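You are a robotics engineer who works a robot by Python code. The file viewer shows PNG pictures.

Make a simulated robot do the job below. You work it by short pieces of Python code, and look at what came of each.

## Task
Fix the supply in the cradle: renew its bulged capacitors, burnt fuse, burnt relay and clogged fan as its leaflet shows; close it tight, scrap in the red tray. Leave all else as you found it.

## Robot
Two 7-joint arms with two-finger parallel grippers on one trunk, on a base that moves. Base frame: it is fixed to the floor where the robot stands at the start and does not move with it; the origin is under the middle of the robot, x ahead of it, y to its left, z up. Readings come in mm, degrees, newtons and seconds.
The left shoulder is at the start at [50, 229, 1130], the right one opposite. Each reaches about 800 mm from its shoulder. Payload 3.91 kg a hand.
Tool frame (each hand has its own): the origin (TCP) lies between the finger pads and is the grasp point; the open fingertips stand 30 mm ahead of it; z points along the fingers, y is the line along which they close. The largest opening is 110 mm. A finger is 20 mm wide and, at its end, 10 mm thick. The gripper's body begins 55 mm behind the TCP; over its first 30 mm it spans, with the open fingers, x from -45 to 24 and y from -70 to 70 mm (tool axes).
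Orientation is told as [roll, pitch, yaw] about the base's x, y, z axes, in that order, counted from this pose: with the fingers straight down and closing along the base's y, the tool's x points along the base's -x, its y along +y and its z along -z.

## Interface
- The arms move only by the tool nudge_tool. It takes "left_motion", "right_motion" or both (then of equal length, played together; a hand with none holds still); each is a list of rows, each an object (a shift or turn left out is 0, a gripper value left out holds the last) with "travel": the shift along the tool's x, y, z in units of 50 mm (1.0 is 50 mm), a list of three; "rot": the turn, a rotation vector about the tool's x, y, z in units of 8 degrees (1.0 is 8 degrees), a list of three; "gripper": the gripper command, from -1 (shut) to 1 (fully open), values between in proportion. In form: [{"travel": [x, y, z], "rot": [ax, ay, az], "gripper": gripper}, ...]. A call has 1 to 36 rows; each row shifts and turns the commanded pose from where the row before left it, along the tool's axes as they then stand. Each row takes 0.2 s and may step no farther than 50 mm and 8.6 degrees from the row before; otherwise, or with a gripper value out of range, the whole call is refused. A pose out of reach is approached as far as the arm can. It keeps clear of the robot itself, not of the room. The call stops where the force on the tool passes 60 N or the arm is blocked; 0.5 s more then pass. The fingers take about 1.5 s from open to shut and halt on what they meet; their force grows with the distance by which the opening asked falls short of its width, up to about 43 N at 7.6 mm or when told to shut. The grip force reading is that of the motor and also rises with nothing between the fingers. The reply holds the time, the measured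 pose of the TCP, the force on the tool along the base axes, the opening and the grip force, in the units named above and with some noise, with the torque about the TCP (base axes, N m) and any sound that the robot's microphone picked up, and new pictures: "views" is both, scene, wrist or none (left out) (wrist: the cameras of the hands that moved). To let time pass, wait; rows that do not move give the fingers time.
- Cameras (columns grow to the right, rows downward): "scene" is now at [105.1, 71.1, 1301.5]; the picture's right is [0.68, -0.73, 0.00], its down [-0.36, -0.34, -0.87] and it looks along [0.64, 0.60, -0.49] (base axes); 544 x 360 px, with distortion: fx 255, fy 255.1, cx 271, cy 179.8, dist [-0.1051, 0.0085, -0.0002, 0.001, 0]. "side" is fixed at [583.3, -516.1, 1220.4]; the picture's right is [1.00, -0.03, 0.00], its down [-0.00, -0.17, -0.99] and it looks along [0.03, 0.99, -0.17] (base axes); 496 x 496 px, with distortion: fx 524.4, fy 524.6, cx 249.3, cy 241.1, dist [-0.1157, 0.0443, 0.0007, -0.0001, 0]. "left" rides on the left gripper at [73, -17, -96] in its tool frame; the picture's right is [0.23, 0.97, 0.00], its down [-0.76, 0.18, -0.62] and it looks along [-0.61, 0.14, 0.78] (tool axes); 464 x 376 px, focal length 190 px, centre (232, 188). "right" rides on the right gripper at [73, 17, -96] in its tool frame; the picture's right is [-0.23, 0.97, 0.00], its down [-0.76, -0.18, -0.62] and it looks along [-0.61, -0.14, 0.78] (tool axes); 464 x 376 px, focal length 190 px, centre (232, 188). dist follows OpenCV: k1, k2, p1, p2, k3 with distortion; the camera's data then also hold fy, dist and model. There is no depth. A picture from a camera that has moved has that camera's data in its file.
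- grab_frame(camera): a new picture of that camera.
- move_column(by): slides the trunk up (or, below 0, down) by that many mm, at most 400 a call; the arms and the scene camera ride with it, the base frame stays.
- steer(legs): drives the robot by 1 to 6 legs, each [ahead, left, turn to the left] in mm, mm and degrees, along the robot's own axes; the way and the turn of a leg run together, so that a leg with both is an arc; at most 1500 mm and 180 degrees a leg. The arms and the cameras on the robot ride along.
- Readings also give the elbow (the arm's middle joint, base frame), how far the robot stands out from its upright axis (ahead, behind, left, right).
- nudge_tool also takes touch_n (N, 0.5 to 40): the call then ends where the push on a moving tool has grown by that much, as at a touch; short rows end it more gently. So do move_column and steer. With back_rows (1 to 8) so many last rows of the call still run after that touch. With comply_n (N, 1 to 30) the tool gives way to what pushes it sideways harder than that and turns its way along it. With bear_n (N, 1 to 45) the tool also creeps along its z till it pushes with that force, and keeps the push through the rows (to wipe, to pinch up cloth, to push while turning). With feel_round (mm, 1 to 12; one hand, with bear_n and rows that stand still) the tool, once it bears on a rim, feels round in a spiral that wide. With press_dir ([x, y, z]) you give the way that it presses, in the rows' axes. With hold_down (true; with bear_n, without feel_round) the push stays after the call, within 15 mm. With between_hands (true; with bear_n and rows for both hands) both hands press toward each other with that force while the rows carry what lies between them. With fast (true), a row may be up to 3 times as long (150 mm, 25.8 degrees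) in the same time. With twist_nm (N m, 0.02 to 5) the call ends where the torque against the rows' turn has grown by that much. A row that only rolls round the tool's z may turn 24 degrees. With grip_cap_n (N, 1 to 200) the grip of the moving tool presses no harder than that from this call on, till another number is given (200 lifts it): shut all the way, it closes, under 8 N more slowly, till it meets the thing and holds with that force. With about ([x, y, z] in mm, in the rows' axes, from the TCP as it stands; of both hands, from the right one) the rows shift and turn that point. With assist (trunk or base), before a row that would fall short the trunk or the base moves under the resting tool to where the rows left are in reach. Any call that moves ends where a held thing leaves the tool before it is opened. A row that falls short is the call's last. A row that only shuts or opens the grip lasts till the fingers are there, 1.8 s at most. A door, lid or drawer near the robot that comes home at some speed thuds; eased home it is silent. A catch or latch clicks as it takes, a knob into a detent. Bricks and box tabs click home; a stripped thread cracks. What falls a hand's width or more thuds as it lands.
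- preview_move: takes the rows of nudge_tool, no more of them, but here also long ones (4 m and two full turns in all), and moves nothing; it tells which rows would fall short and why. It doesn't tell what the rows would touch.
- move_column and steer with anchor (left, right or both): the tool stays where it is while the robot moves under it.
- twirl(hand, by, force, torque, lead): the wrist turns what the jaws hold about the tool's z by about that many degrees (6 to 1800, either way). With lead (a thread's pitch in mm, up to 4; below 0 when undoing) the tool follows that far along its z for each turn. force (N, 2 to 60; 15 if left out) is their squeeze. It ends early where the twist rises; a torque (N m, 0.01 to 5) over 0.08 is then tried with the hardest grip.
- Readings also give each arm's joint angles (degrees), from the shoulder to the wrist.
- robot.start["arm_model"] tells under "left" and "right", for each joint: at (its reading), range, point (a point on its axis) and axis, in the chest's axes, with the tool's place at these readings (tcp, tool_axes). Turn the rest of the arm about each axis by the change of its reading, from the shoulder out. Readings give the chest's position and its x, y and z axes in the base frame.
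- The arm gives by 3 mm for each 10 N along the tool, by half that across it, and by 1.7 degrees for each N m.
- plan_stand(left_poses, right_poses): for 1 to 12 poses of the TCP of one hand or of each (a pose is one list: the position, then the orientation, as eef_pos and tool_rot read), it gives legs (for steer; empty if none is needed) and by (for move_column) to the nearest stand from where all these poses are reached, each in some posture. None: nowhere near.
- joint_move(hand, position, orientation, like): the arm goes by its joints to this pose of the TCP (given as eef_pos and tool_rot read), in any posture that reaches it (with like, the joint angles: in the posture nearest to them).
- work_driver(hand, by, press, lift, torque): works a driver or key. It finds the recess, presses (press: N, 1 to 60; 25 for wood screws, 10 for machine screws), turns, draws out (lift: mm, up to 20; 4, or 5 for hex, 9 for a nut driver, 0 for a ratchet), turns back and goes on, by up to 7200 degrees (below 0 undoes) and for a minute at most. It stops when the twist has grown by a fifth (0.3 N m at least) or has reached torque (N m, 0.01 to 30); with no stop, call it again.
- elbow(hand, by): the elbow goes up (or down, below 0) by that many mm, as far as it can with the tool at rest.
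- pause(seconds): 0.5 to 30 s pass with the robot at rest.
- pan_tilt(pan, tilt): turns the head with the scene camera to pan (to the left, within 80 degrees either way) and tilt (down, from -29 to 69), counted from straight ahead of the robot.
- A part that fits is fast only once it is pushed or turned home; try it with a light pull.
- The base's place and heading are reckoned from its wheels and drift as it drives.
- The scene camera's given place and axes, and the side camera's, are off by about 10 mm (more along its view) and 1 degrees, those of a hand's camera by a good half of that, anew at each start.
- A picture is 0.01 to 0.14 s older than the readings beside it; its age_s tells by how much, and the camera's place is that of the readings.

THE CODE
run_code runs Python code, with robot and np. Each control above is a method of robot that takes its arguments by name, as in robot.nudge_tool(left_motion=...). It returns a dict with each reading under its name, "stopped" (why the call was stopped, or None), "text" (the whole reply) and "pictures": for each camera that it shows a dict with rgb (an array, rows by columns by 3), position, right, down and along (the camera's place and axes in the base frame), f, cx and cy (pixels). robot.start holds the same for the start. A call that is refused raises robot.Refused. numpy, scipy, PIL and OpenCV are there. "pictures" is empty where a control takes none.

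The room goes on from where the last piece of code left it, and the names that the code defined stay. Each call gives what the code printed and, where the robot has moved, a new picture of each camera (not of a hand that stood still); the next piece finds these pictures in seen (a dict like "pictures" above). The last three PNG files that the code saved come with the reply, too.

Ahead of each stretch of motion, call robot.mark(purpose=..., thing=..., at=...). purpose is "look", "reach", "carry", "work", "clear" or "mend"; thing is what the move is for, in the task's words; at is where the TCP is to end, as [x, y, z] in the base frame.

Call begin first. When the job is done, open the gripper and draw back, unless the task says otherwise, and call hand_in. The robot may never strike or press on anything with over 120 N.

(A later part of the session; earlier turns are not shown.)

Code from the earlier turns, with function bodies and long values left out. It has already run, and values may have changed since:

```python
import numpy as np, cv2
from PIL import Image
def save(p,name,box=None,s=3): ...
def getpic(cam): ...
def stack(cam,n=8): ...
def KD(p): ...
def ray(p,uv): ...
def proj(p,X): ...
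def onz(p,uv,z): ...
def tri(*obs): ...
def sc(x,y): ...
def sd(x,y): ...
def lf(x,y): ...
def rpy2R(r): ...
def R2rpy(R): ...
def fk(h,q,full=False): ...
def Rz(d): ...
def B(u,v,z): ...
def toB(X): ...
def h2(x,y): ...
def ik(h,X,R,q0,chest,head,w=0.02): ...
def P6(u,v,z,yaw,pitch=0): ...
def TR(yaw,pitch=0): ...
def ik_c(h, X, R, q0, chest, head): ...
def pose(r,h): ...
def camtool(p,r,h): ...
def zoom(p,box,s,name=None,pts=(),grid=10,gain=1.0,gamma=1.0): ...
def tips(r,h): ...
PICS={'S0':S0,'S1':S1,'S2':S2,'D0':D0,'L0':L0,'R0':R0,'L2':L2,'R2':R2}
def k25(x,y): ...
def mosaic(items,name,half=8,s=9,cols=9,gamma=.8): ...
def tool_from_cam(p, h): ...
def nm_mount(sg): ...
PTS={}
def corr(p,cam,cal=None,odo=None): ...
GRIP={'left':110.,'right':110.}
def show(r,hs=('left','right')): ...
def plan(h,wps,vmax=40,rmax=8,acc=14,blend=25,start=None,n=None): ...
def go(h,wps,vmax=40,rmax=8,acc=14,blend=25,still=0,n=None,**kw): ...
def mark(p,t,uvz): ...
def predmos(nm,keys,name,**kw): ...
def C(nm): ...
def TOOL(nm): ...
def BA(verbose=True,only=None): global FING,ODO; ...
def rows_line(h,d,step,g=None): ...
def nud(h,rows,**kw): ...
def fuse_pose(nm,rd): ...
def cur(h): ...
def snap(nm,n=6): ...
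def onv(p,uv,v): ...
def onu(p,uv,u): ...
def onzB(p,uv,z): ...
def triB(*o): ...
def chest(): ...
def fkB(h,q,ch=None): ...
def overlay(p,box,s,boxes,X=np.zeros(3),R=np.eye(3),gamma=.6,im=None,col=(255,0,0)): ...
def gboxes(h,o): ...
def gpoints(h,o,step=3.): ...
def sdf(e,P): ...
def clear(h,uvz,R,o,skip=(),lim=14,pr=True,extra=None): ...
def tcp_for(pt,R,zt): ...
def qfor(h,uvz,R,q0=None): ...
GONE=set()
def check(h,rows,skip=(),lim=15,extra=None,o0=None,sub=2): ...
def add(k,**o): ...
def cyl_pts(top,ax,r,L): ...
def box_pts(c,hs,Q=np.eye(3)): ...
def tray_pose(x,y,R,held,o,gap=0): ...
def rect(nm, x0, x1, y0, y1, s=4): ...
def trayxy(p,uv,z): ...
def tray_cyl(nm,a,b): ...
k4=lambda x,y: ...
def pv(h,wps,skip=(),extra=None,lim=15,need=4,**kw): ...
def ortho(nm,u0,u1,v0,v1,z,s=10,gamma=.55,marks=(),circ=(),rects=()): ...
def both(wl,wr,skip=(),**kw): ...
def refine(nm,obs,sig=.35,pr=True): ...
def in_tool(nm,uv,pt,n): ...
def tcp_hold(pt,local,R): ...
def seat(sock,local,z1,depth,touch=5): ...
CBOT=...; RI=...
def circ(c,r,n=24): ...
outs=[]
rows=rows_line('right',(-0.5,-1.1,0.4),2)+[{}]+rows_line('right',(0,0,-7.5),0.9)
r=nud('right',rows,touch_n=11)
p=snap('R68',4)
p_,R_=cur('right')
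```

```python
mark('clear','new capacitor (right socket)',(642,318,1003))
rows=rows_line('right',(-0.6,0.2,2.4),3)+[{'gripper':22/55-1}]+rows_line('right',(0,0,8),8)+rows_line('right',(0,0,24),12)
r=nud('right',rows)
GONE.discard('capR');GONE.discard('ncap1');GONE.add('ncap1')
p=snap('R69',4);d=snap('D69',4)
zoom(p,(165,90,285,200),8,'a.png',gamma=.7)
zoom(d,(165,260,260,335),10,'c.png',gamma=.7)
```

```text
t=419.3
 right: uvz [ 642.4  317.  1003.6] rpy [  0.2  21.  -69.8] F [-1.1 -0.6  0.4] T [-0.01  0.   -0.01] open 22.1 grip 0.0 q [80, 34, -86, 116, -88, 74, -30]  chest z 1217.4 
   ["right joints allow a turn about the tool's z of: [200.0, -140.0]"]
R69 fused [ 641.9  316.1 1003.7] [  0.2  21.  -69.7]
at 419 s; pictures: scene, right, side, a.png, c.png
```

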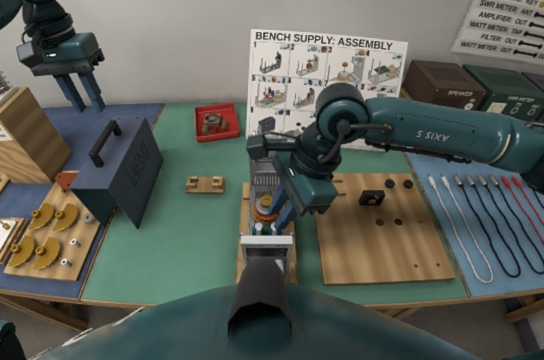

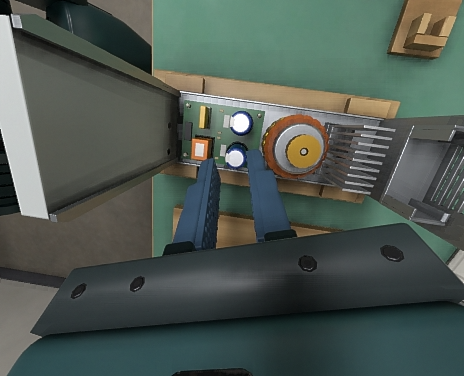

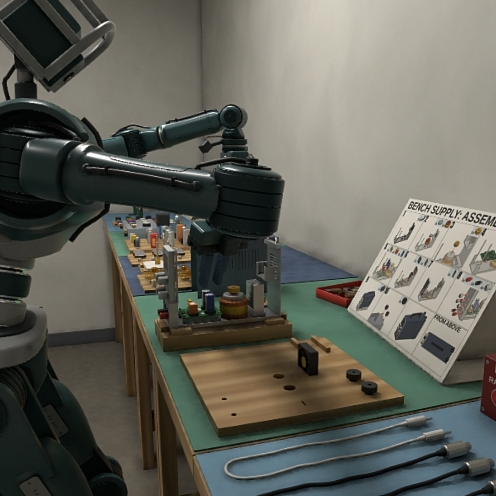

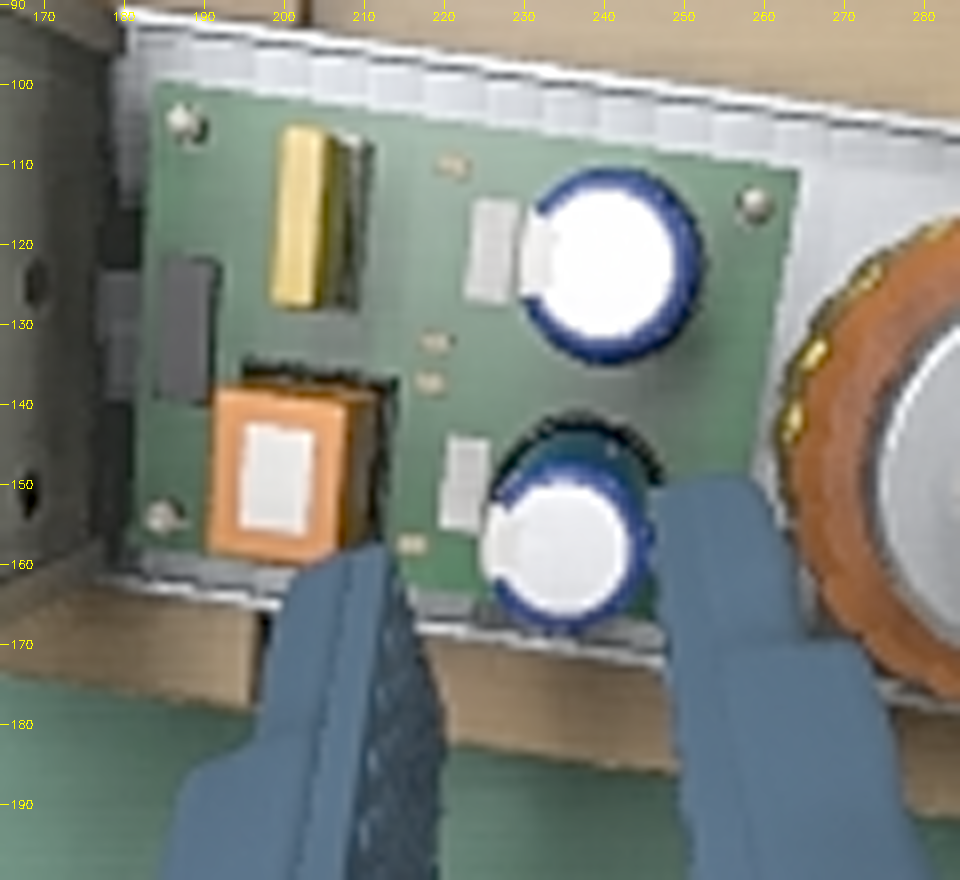

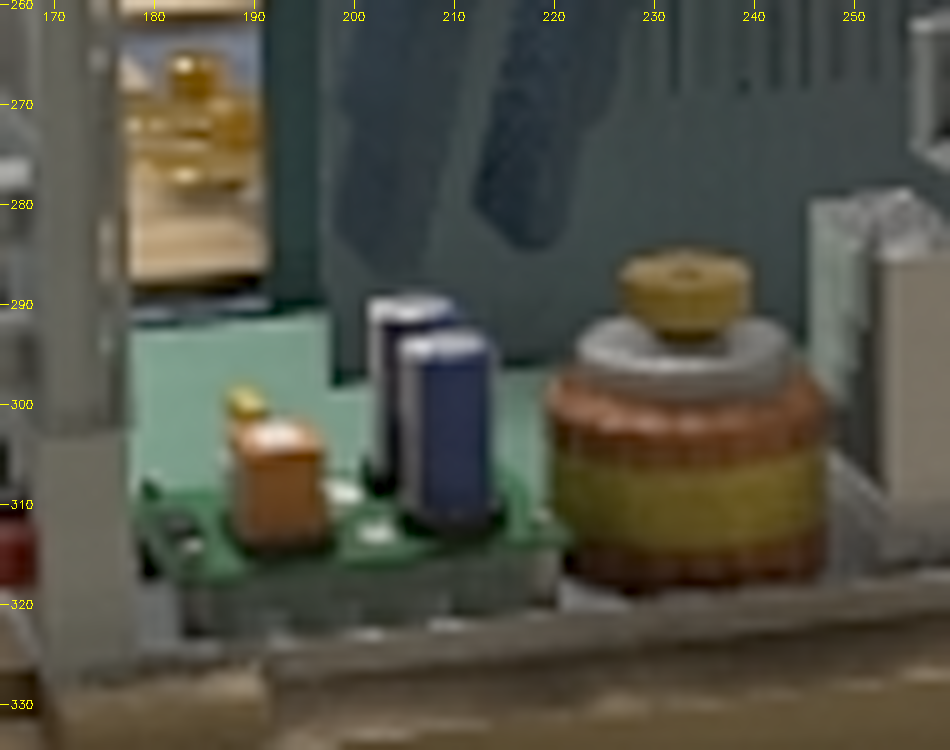

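```python
R0=TR(0,0)
wps=[((650,270,1025),TR(-66,16),30),((680,190,1020),TR(-40,8),45),((744,98.2,985),TR(-3,0),60),((744,98.2,955),R0,60)]
print(pv('right',wps))
```

```text
13 rows: every row is in reach
clearance {'nfan': (13.8, 'tip', 12)}
True
at 419 s; pictures: scene, side
```

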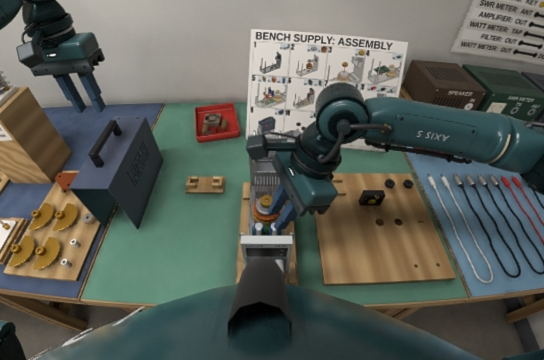

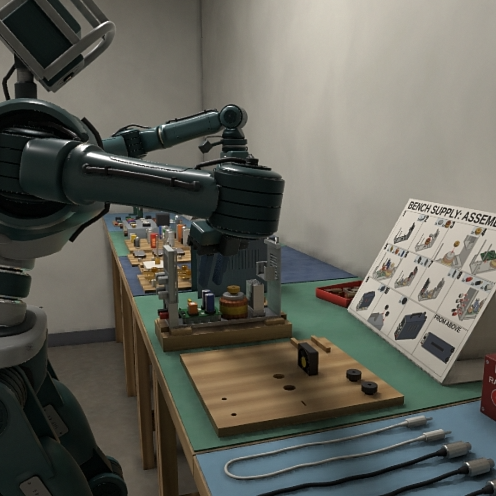

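```python
mark('reach','new fan',(744,98.2,926))
r=go('right',wps)
p=snap('R70',6);d=snap('D70',4);s=snap('S70',4)
cs=[(741,73.6,911),(741,122.7,911),(756,122.7,911),(756,73.6,911)]
pts=proj(p,np.array([B(*c) for c in cs]));print(pts.round(1))
zoom(p,(170,110,300,230),7,'a.png',pts=pts,gamma=.6)
```

```text
t=422.4
 right: uvz [746.4 101.1 954.2] rpy [-0.2  0.   0.1] F [ 0.1 -0.1 -0.3] T [-0.02  0.03  0.  ] open 58.8 grip 0.1 q [81, 52, -91, 102, -97, 84, -130]  chest z 1214.5 
   ["right joints allow a turn about the tool's z of: [300.0, -40.0]"]
R70 fused [745.6 100.5 953.6] [-0.2  0.   0.2]
[[198.7 158.9]
 [259.  146.5]
 [261.5 162.7]
 [204.5 173.8]]
at 422 s; pictures: scene, right, side, a.png
```

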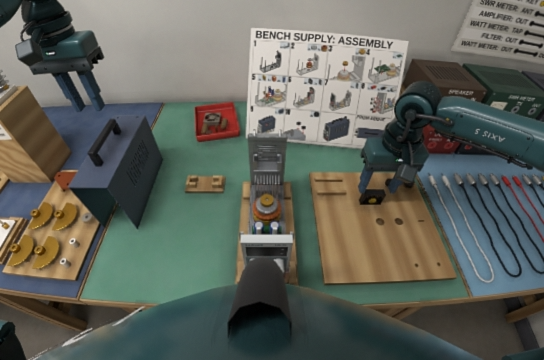

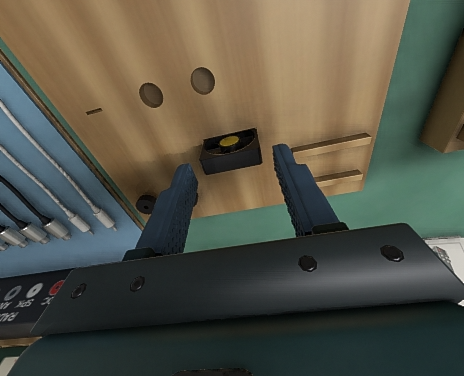

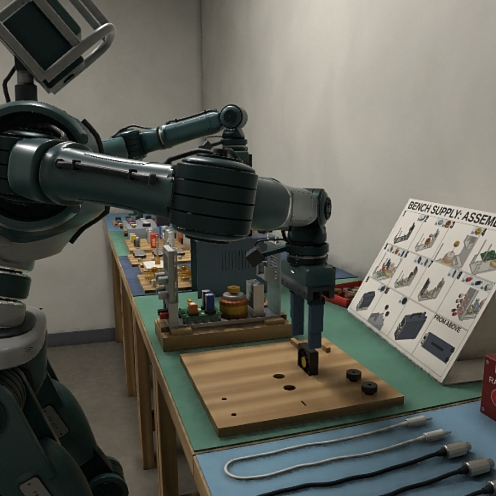

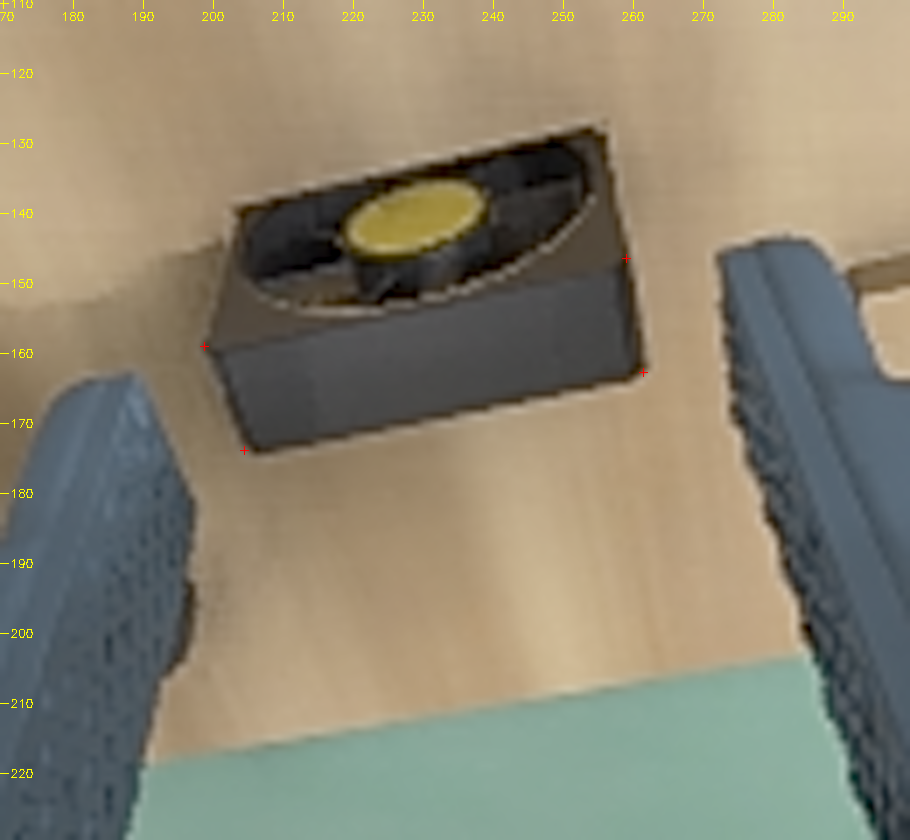

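```python
Q=np.array([onzB(p,uv,911) for uv in ((199.3,159.6),(259.3,146.7),(261.8,163.3),(205.5,174.7))]);print(Q.round(1),Q.mean(0))
fc=Q.mean(0)
yaw=np.degrees(np.arctan2(-((Q[1]+Q[2])-(Q[0]+Q[3]))[0],((Q[1]+Q[2])-(Q[0]+Q[3]))[1]));print('yaw',yaw)
tg=(fc[0]-4.3,fc[1],926)
r=go('right',[((tg[0],tg[1],944),R0,58),(tg,R0,58)],vmax=12,acc=6,blend=5,touch_n=12)
p=snap('R71',4)
pts=proj(p,np.array([B(*c) for c in Q]));print(pts.round(1))
zoom(p,(170,110,300,230),7,'a.png',pts=pts,gamma=.6)
```

```text
[[741.7  73.9 911. ]
 [741.3 122.9 911. ]
 [756.6 122.9 911. ]
 [757.1  74.2 911. ]] [749.15  98.45 911.  ]
yaw 0.5291421847294078
t=423.9
 right: uvz [745.4 100.2 927.7] rpy [-0.2  0.1 -0.1] F [-0.1 -0.8  0.5] T [-0.03  0.02  0.  ] open 58.1 grip 0.1 q [78, 51, -92, 101, -100, 81, -130]  chest z 1214.5 
   ["right joints allow a turn about the tool's z of: [300.0, -40.0]"]
R71 fused [745.3 100.4 927.3] [-0.2  0.1 -0.1]
[[194.7 179.1]
 [264.  165. ]
 [266.6 182.8]
 [202.2 195.1]]
at 424 s; pictures: scene, right, side, a.png
```

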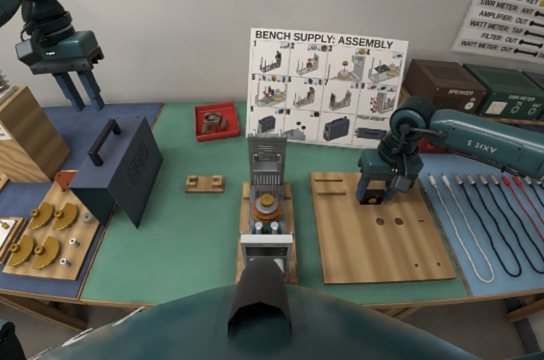

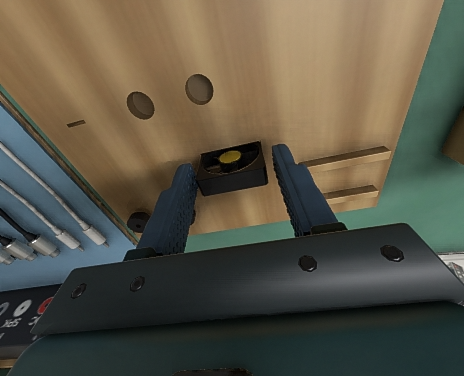

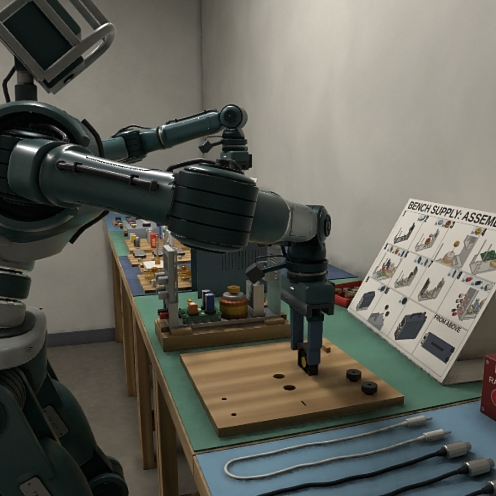

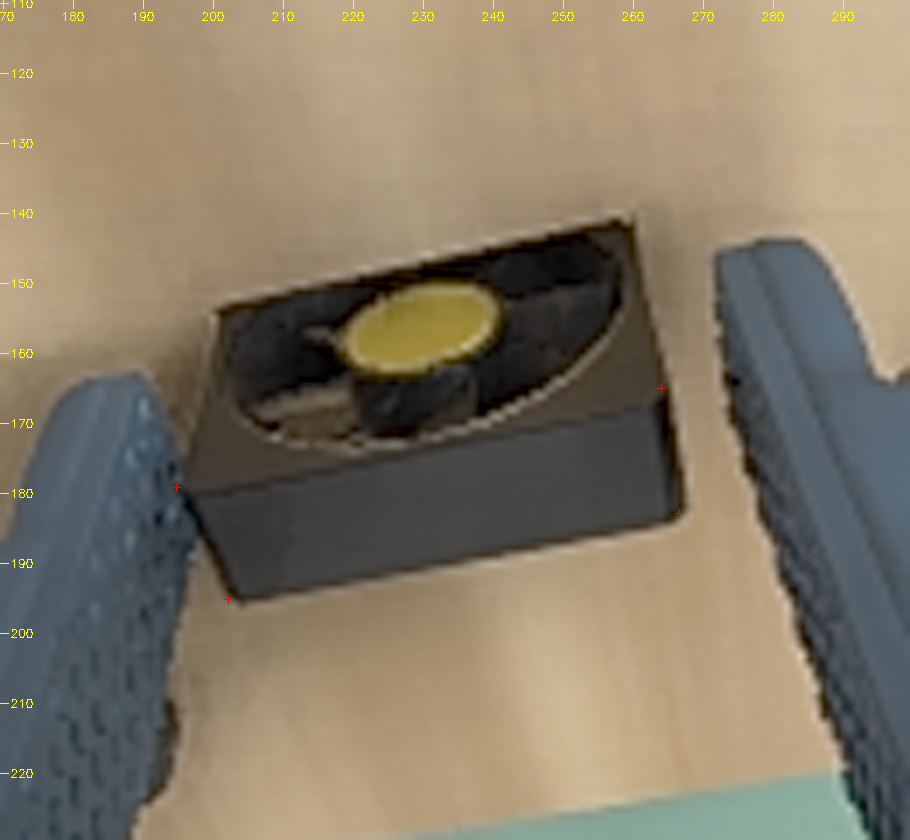

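```python
Q2=np.array([onzB(p,uv,911) for uv in ((195.3,180.6),(264.5,166.3),(267.3,183.6),(203.3,196))]);print(Q2.round(1),Q2.mean(0))
fc=Q2.mean(0);X=toB(cur('right')[0])
dd=np.array([fc[0]-4.6,fc[1],926])-X;print(dd)
r=nud('right',rows_line('right',dd,4)+[{'gripper':-1},{}]);GRIP['right']=0
p=snap('R72',6)
zoom(p,(170,110,300,230),7,'a.png',gamma=.6)
```

```text
[[743.   73.8 911. ]
 [742.4 123.1 911. ]
 [757.4 123.3 911. ]
 [758.1  74.7 911. ]] [750.24  98.73 911.  ]
[ 0.33 -1.68 -1.3 ]
t=425.3
 right: uvz [744.5  97.4 924.7] rpy [-0.2  0.1 -0.1] F [ 0.   0.5 -0.3] T [-0.01 -0.01 -0.01] open 48.6 grip 43.2 q [78, 51, -92, 101, -100, 80, -130]  chest z 1214.5 
   ["right joints allow a turn about the tool's z of: [300.0, -40.0]"]
R72 fused [744.9  97.4 924.4] [-0.2  0.  -0. ]
at 425 s; pictures: scene, right, side, a.png
```

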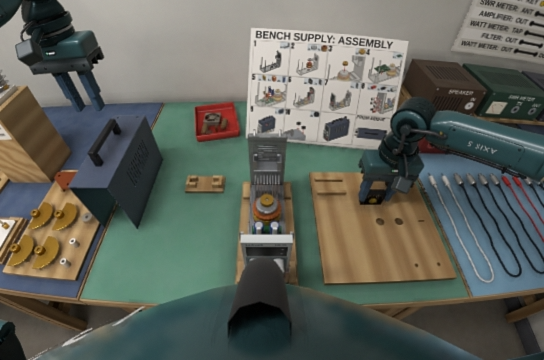

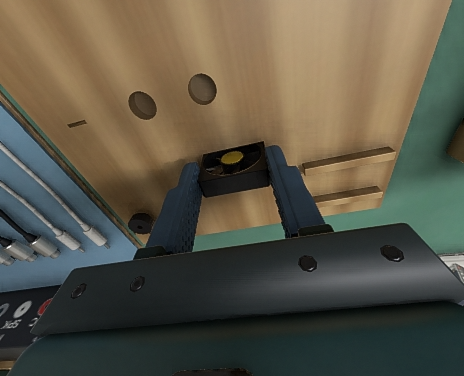

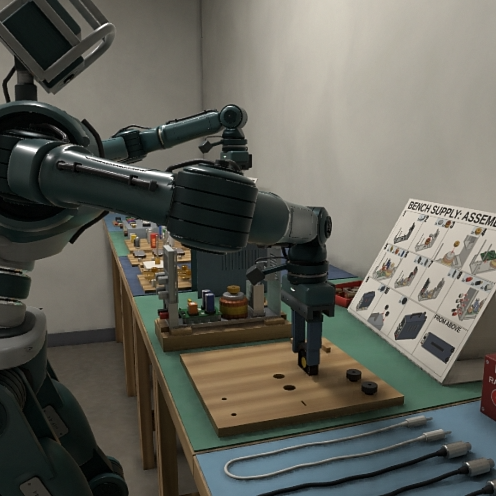

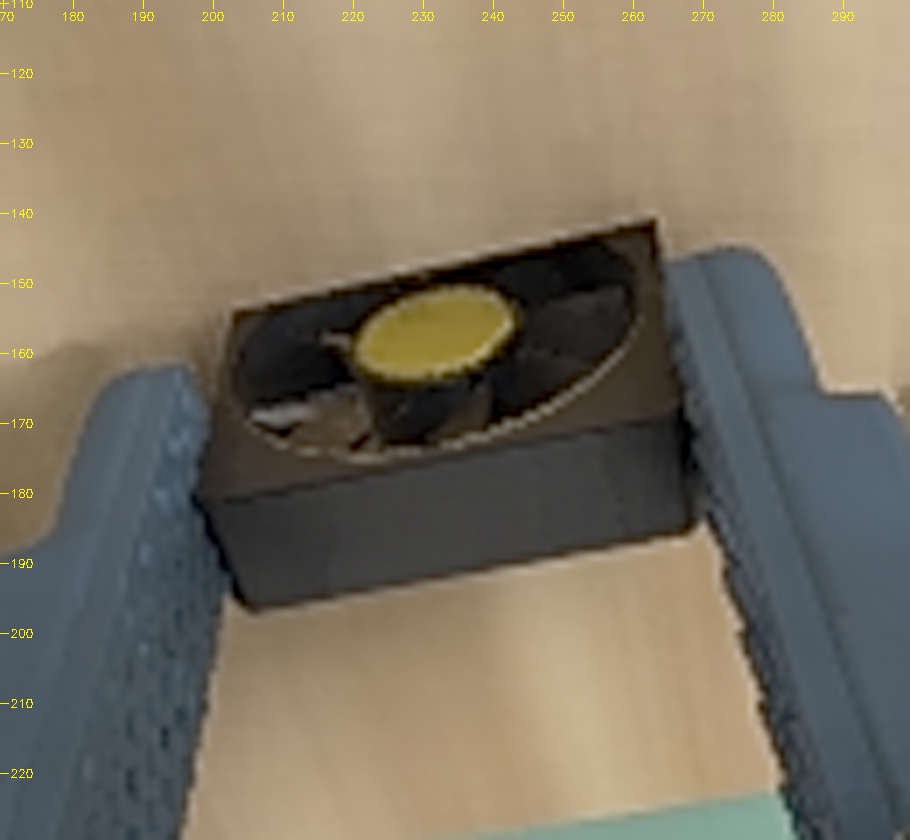

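```python
X,R=cur('right')
FQ=np.array([R.T@(B(*onzB(p,uv,911))-X) for uv in ((197.8,181.7),(267.6,167.8),(269.3,185),(204.8,197.3))]);print(FQ.round(1),FQ.mean(0))
FTOP=FQ.mean(0);FBOT=FTOP+[0,0,50]
HELD=np.array([FTOP+[a,b,c] for a in (-7.5,7.5) for b in np.linspace(-25,25,6) for c in np.linspace(0,50,6)])
GONE.add('nfan')
X=toB(X)
wps=[((X[0]-.5,X[1],960),R0),((X[0],X[1]+20,1030),R0),((742,230,1085),R0),((746,343.5,1082),R0)]
print(pv('right',wps,extra=HELD,skip=('board','table'),blend=20))
```

```text
[[  2.9 -24.   13.5]
 [  3.2  24.4  13.3]
 [-11.4  24.   13.3]
 [-12.  -23.8  13.5]] [-4.32  0.14 13.39]
11 rows: every row is in reach
clearance {'flange': (13.2, 'held', 10), 'pocket': (14.6, 'held', 10)}
True
at 425 s; pictures: scene, side
```

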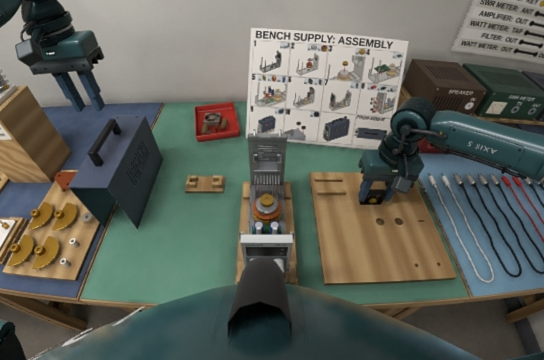

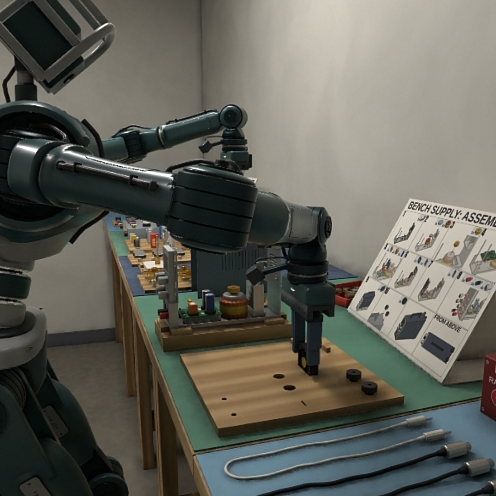

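```python
mark('carry','new fan',(757.2,343.6,1040))
Xb,R=cur('right')
rows=rows_line('right',(-.3,0,3),3)+rows_line('right',(-.3,0,6),6)+rows_line('right',(0,0,9),9)
r2,_=plan('right',[((X[0]-.5,X[1],972),R0)]+wps[1:],blend=20,start=(Xb+B(-.6,0,18),R))
r=nud('right',rows+r2)
p=snap('R73',6);d=snap('D73',6);s=snap('S73',4)
zoom(p,(150,90,330,240),6,'a.png',gamma=.7)
zoom(d,(235,205,305,320),9,'b.png',gamma=.7)
```

```text
t=429.0
 right: uvz [ 749.   344.4 1086.3] rpy [ 0.3  0.2 -0.2] F [0.2 0.2 1.1] T [ 0.03  0.04 -0.01] open 48.6 grip 43.3 q [95, 13, -85, 86, -85, 96, -107]  chest z 1213.0 
   ["right joints allow a turn about the tool's z of: [280.0, -60.0]"]
R73 fused [ 748.7  344.5 1086. ] [ 0.4  0.2 -0. ]
at 429 s; pictures: scene, right, side, a.png, b.png
```

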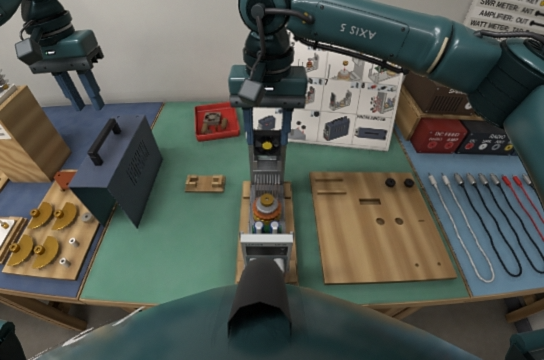

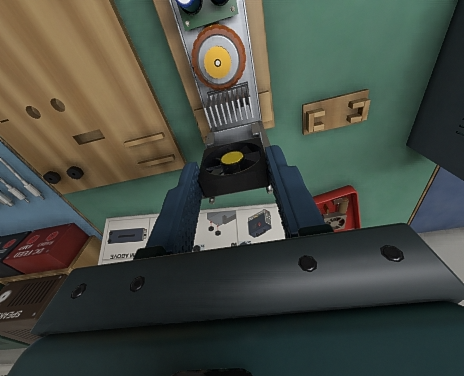

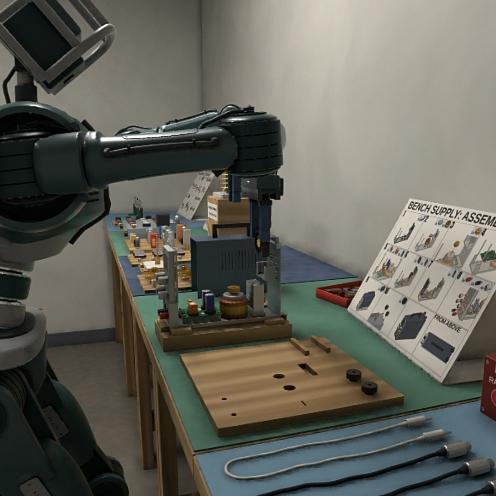

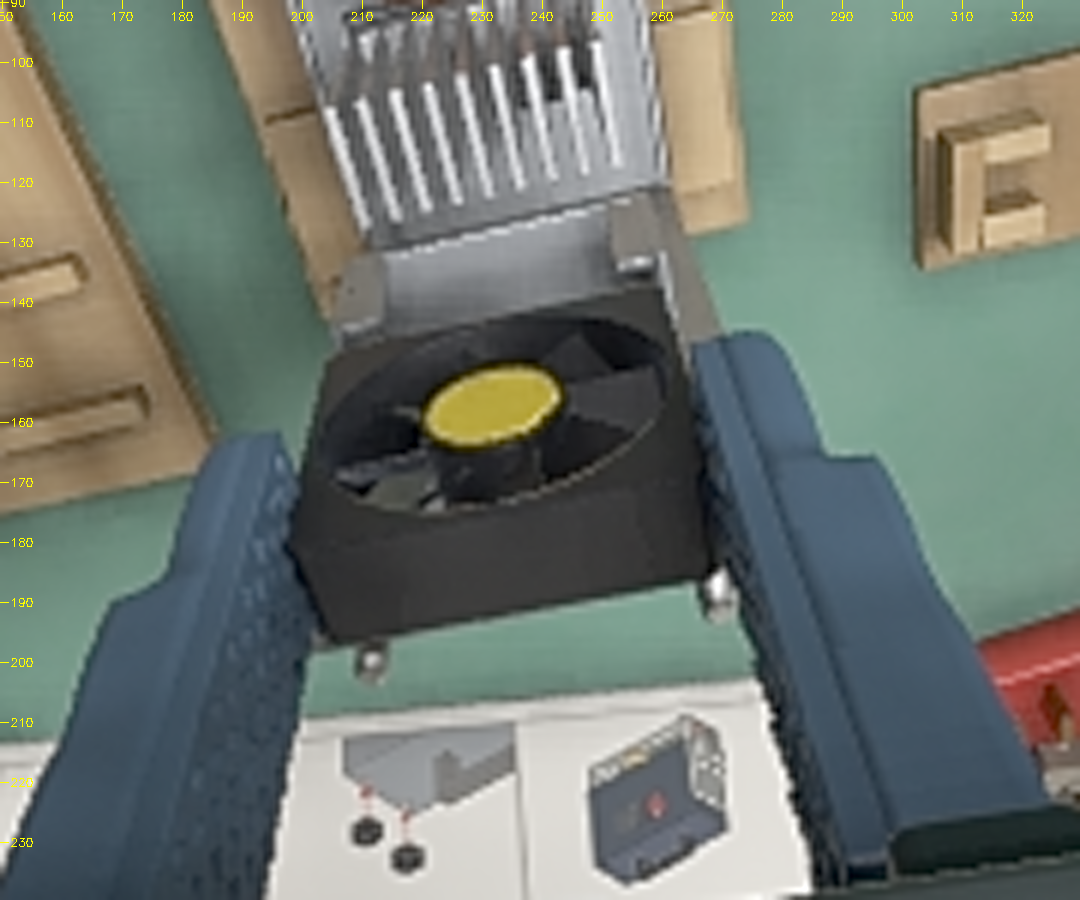

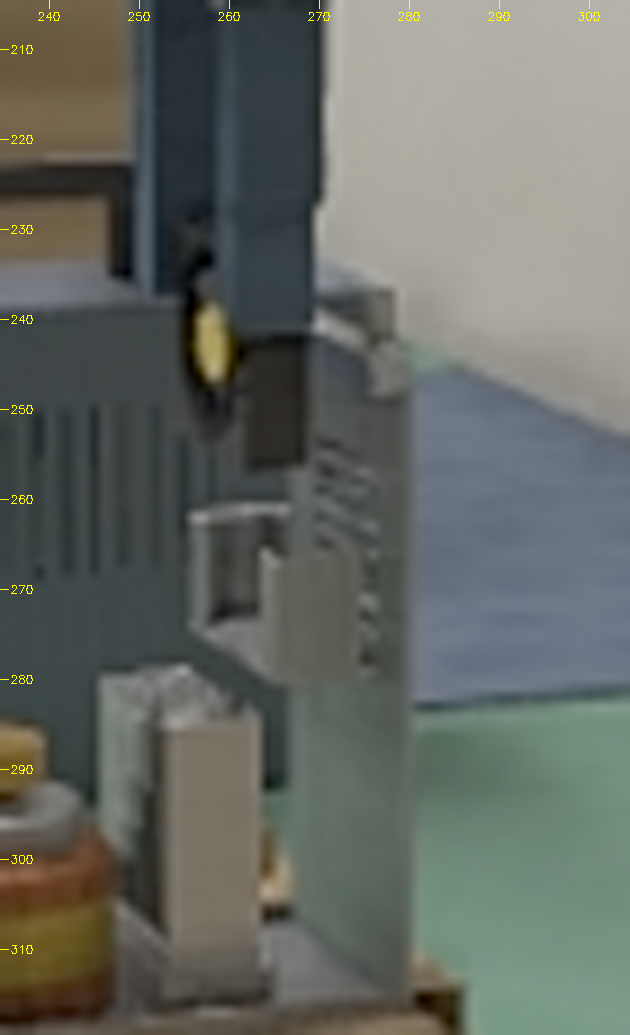

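```python
print({k:toB(v).round(1).tolist() for k,v in PTS.items()})
names=[k for k in PTS if 0<proj(p,PTS[k][None])[0][0]<464 and 0<proj(p,PTS[k][None])[0][1]<230]
print({k:proj(p,PTS[k][None])[0].round(1).tolist() for k in names})
pk=[(750.5,315,1004),(750.5,373.5,1004),(750.5,315,974),(750.5,373.5,974),(776,319.8,1061),(775.7,368,1061),(754,318.6,1004),(754,368.6,1004)]
pts=list(proj(p,np.array([B(*c) for c in pk])))
zoom(p,(190,110,285,210),10,'a.png',pts=pts,gamma=.7,grid=5)
zoom(p,(170,0,270,100),10,'b.png',pts=[proj(p,PTS[k][None])[0] for k in names],gamma=.7,grid=5)
q=C('R69');pts=list(proj(q,np.array([B(*c) for c in pk])))
zoom(q,(364,105,464,245),7,'c.png',pts=pts,gamma=.7)
```

```text
{'hole1': [588.8, 38.1, 873.5], 'hole2': [588.8, -12.1, 873.4], 'relay': [596.8, 175.0, 895.5], 'cap1': [693.5, 88.4, 900.3], 'cap2': [694.0, 43.3, 900.3], 'scrR': [775.9, 319.8, 1064.8], 'scrL': [775.6, 368.0, 1064.8], 'knob': [810.6, 756.2, 889.0], 'wash1': [744.9, 754.6, 885.4], 'stNL': [782.4, 546.8, 867.0], 'stNR': [782.4, 450.9, 868.3], 'bdNL': [558.4, 233.5, 873.1], 'bdNR': [559.5, -42.1, 873.2], 'bdFR': [844.2, -41.7, 873.5], 'bdFL': [843.0, 234.0, 873.1], 'cvFR': [561.3, 302.5, 1051.5], 'cvFL': [561.5, 383.1, 1051.4], 'cvRL': [782.9, 384.4, 1051.3], 'lfBL': [988.6, 409.2, 863.9], 'lfTR': [1090.6, -26.7, 1123.8], 'lfBR': [938.2, -10.1, 863.0], 'fanA': [741.4, 73.6, 910.0], 'fanB': [756.1, 73.6, 909.6], 'fanC': [740.7, 122.5, 911.9], 'fanD': [756.0, 122.8, 911.1], 'railA': [767.2, 151.6, 885.8], 'railB': [809.3, 152.7, 884.9], 'oL': [638.8, 358.5, 955.1], 'oR': [639.1, 329.5, 954.9], 'tnut': [691.5, 343.7, 960.5], 'sinkFL': [726.3, 367.8, 966.7], 'sinkFR': [726.8, 319.4, 966.8], 'ofanFL': [753.0, 368.3, 1027.5], 'ofanFR': [754.2, 319.5, 1026.8], 'ofuse': [602.6, 357.4, 936.7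], 'orelay': [604.2, 329.6, 938.8], 'smd1': [617.3, 367.3, 917.3], 'smd2': [617.3, 346.2, 917.4], 'smd3': [617.4, 341.3, 917.5], 'pinFL': [584.6, 367.7, 919.9], 'pinRL': [654.5, 367.6, 919.7], 'pinRR': [654.5, 319.7, 919.8], 'nfuse': [694.2, -11.3, 887.3], 'pinFR': [584.6, 319.7, 919.8], 'smd4': [617.3, 320.2, 917.4], 'ringL': [639.4, 357.7, 922.5], 'ringR': [639.4, 329.7, 922.5]}
{'cap1': [43.7, 110.4], 'cap2': [17.6, 118.3], 'scrR': [210.5, 204.9], 'scrL': [269.1, 194.0], 'stNL': [367.5, 90.1], 'stNR': [302.2, 105.9], 'bdFR': [61.4, 194.3], 'bdFL': [185.5, 167.4], 'cvRL': [286.6, 186.6], 'lfBL': [283.1, 202.8], 'lfBR': [105.9, 217.9], 'fanA': [56.9, 146.4], 'fanB': [64.5, 154.6], 'fanC': [83.7, 139.4], 'fanD': [91.2, 148.4], 'railA': [119.8, 143.6], 'railB': [134.4, 164.4], 'tnut': [216.7, 63.8], 'sinkFL': [248.2, 97.1], 'sinkFR': [203.6, 108.9], 'ofanFL': [259.5, 146.8], 'ofanFR': [206.4, 159.1], 'pinRL': [231.6, 9.6], 'pinRR': [186.3, 24.1], 'ringR': [189.7, 0.6]}
at 429 s; pictures: a.png, b.png, c.png
```

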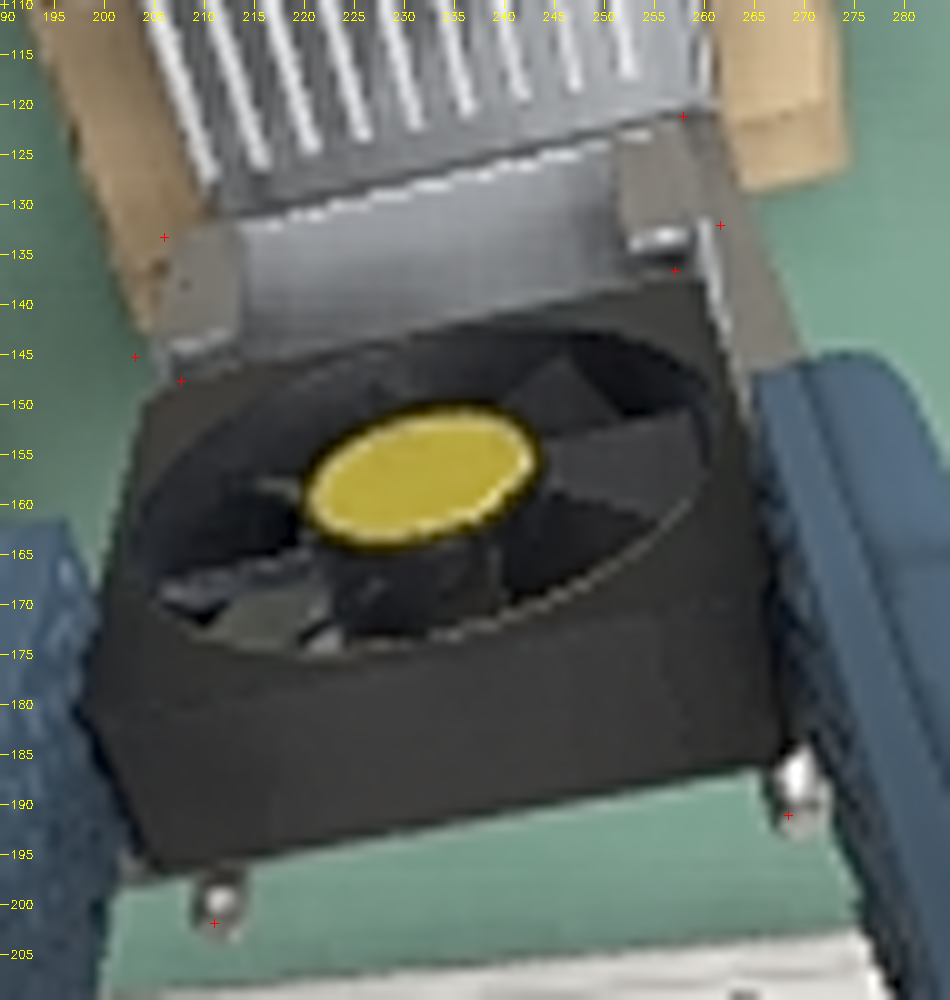

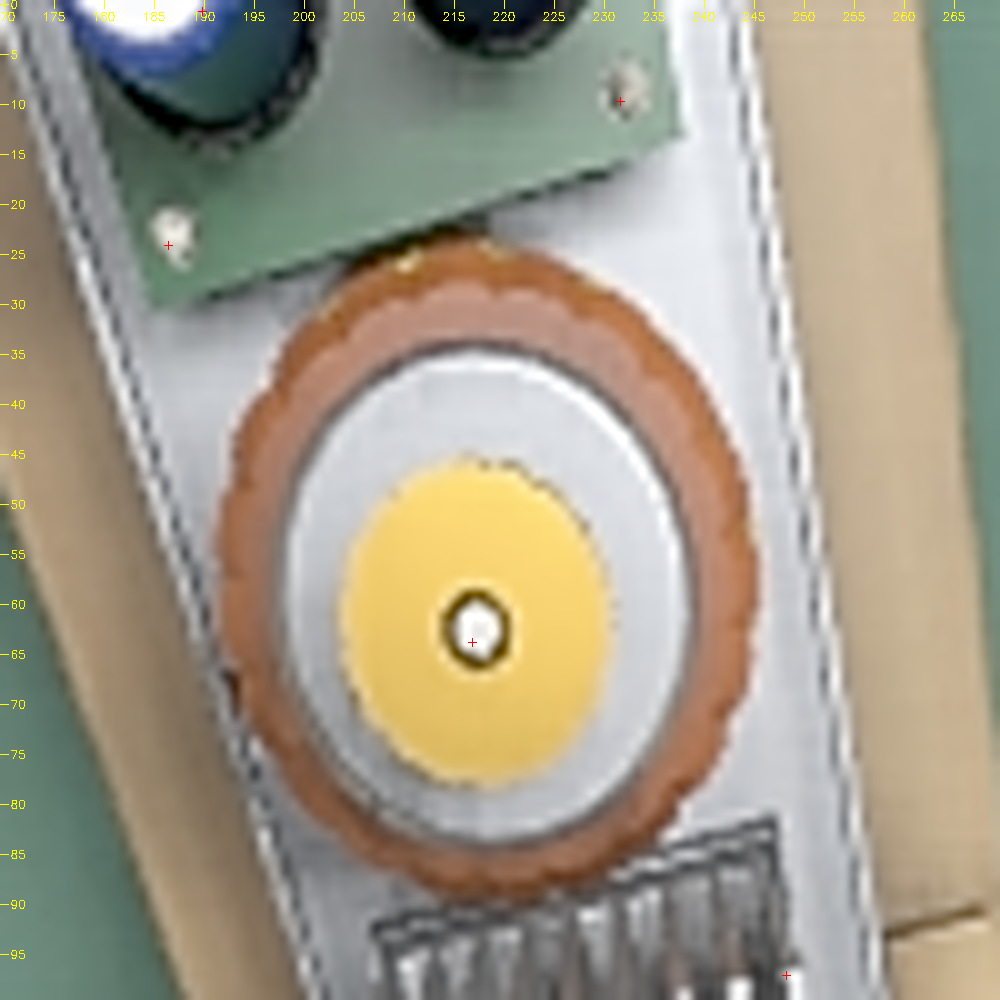

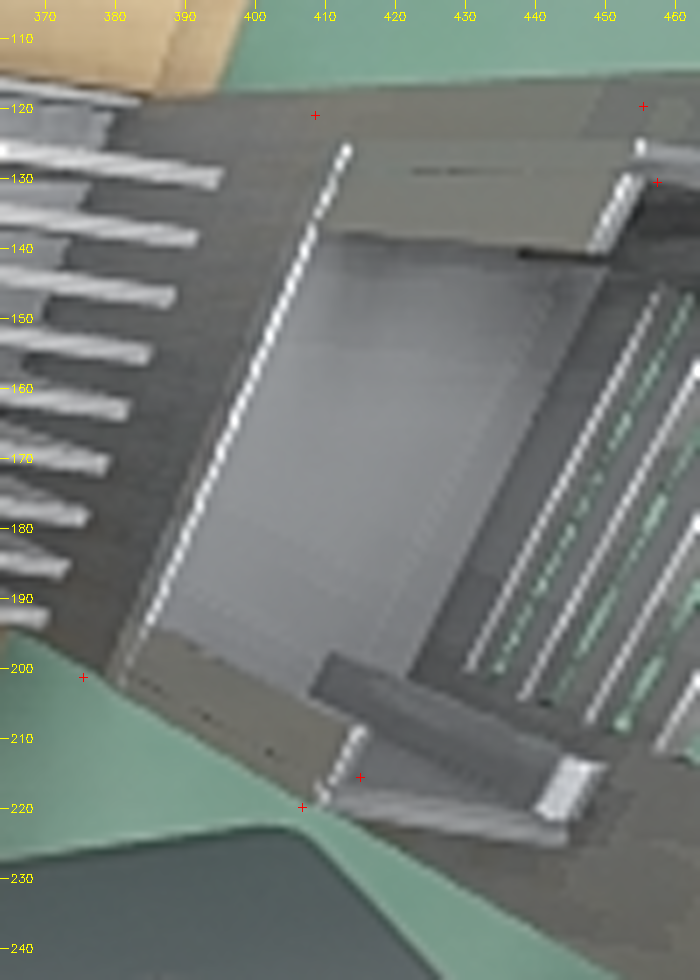

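```python
p=refine('R73',{'pinRL':(232.1,8.9),'pinRR':(186.8,22.9),'tnut':(217.2,62.5)})
q=refine('R69',{'pinFL':(187.6,105),'pinRL':(258.8,114.8),'pinFR':(184.8,153.8),'smd1':(221,110.2),'smd2':(218.9,132.3),'smd3':(218.2,137.3),'smd4':(216.1,157.5)})
p=refine('R73',{'pinRL':(232.1,8.9),'pinRR':(186.8,22.9),'tnut':(217.2,62.5)})
for z in (1002,1004,1006):
    print(z,'R69 Llip',onzB(q,(449,140),z).round(1),onzB(q,(454,130),z).round(1),'Rlip',onzB(q,(415,208.7),z).round(1),onzB(q,(409.5,219),z).round(1),'rib',onzB(q,(444.5,213),z).round(1),onzB(q,(440.5,221),z).round(1),onzB(q,(449,214),z).round(1))
    print(z,'R73 Llip',onzB(p,(252.6,134),z).round(1),onzB(p,(258.3,132.8),z).round(1),'Rlip',onzB(p,(212.7,143.3),z).round(1),onzB(p,(206.5,144.8),z).round(1))
X,R=cur('right');print('fan top',toB(X+R@FTOP).round(1),'bottom',toB(X+R@FBOT).round(1))
fb=[in_tool('R73',uv,np.array([0,0,63.4]),np.array([0,0,1.])) for uv in ((204,149.6),(260,137.5))];print(np.round(fb,1))
ft=[in_tool('R73',uv,np.array([0,0,13.4]),np.array([0,0,1.])) for uv in ((197.8,181.7),(267.6,167.8),(204.8,197.3))];print(np.round(ft,1))
```

```text
R73 refined [ 749.27  344.01 1086.31] [ 0.31  0.12 -0.03] res [-0.  -0.3 -0.1  0.2 -0.   0.3]
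R69 refined [ 641.87  316.58 1003.92] [  0.22  21.07 -69.74] res [ 0.  -0.3  0.2  0.2  0.1  0.1  0.1 -0.1 -0.2  0.   0.  -0.1 -0.2  0.1]
R73 refined [ 749.27  344.01 1086.31] [ 0.31  0.12 -0.03] res [-0.  -0.3 -0.1  0.2 -0.   0.3]
1002 R69 Llip [ 754.3  364.  1002. ] [ 754.3  369.2 1002. ] Rlip [ 754.1  322.6 1002. ] [ 753.9  315.4 1002. ] rib [ 771.8  322.7 1002. ] [ 772.1  317.2 1002. ] [ 774.6  322.5 1002. ]
1002 R73 Llip [ 752.   364.4 1002. ] [ 752.   369.9 1002. ] Rlip [ 752.3  323.9 1002. ] [ 752.4  317.4 1002. ]
1004 R69 Llip [ 752.3  363.8 1004. ] [ 752.4  369.  1004. ] Rlip [ 752.2  323.2 1004. ] [ 752.   316.1 1004. ] rib [ 769.6  323.3 1004. ] [ 769.8  317.9 1004. ] [ 772.3  323.1 1004. ]
1004 R73 Llip [ 751.1  364.3 1004. ] [ 751.2  369.8 1004. ] Rlip [ 751.4  324.3 1004. ] [ 751.5  317.9 1004. ]
1006 R69 Llip [ 750.4  363.7 1006. ] [ 750.5  368.8 1006. ] Rlip [ 750.3  323.8 1006. ] [ 750.   316.9 1006. ] rib [ 767.4  323.9 1006. ] [ 767.6  318.6 1006. ] [ 770.1  323.7 1006. ]
1006 R73 Llip [ 750.2  364.3 1006. ] [ 750.3  369.7 1006. ] Rlip [ 750.5  324.7 1006. ] [ 750.6  318.3 1006. ]
fan top [ 753.6  344.2 1072.9] bottom [ 753.5  344.5 1022.9]
[[  1.9 -25.6  63.4]
 [  1.8  25.2  63.4]]
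[[  2.9 -24.   13.4]
 [  3.2  24.4  13.4]
 [-12.  -23.8  13.4]]
at 429 s; pictures: none, as the robot has not moved
```

```python
mark('carry','new fan',(756.4,343.7,1040))
r=go('right',[((755.5,343.6,1077),R0),((756.3,343.6,1072),R0)],vmax=5,acc=2.5,blend=3,touch_n=4)
p=snap('R74',6);d=snap('D74',6)
print({k:proj(p,PTS[k][None])[0].round(1).tolist() for k in ('pinRL','pinRR','tnut')})
zoom(p,(190,110,285,210),10,'a.png',gamma=.7,grid=5)
zoom(p,(170,0,270,100),8,'b.png',pts=[proj(p,PTS[k][None])[0] for k in ('pinRL','pinRR','tnut')],gamma=.7,grid=5)
zoom(d,(245,225,290,290),14,'c.png',gamma=.7,grid=5)
```

```text
t=430.4
 right: uvz [ 753.8  342.5 1071.2] rpy [-0.1  0.  -0.2] F [-0.1  1.2  0.9] T [ 0.02 -0.02 -0.02] open 48.6 grip 42.4 q [94, 13, -86, 85, -87, 95, -108]  chest z 1213.0 
   ["right joints allow a turn about the tool's z of: [280.0, -60.0]"]
R74 fused [ 753.7  342.3 1070.9] [-0.1  0.  -0.1]
{'pinRL': [233.9, -1.3], 'pinRR': [184.6, 14.9], 'tnut': [217.4, 57.9]}
at 430 s; pictures: scene, right, side, a.png, b.png, c.png
```

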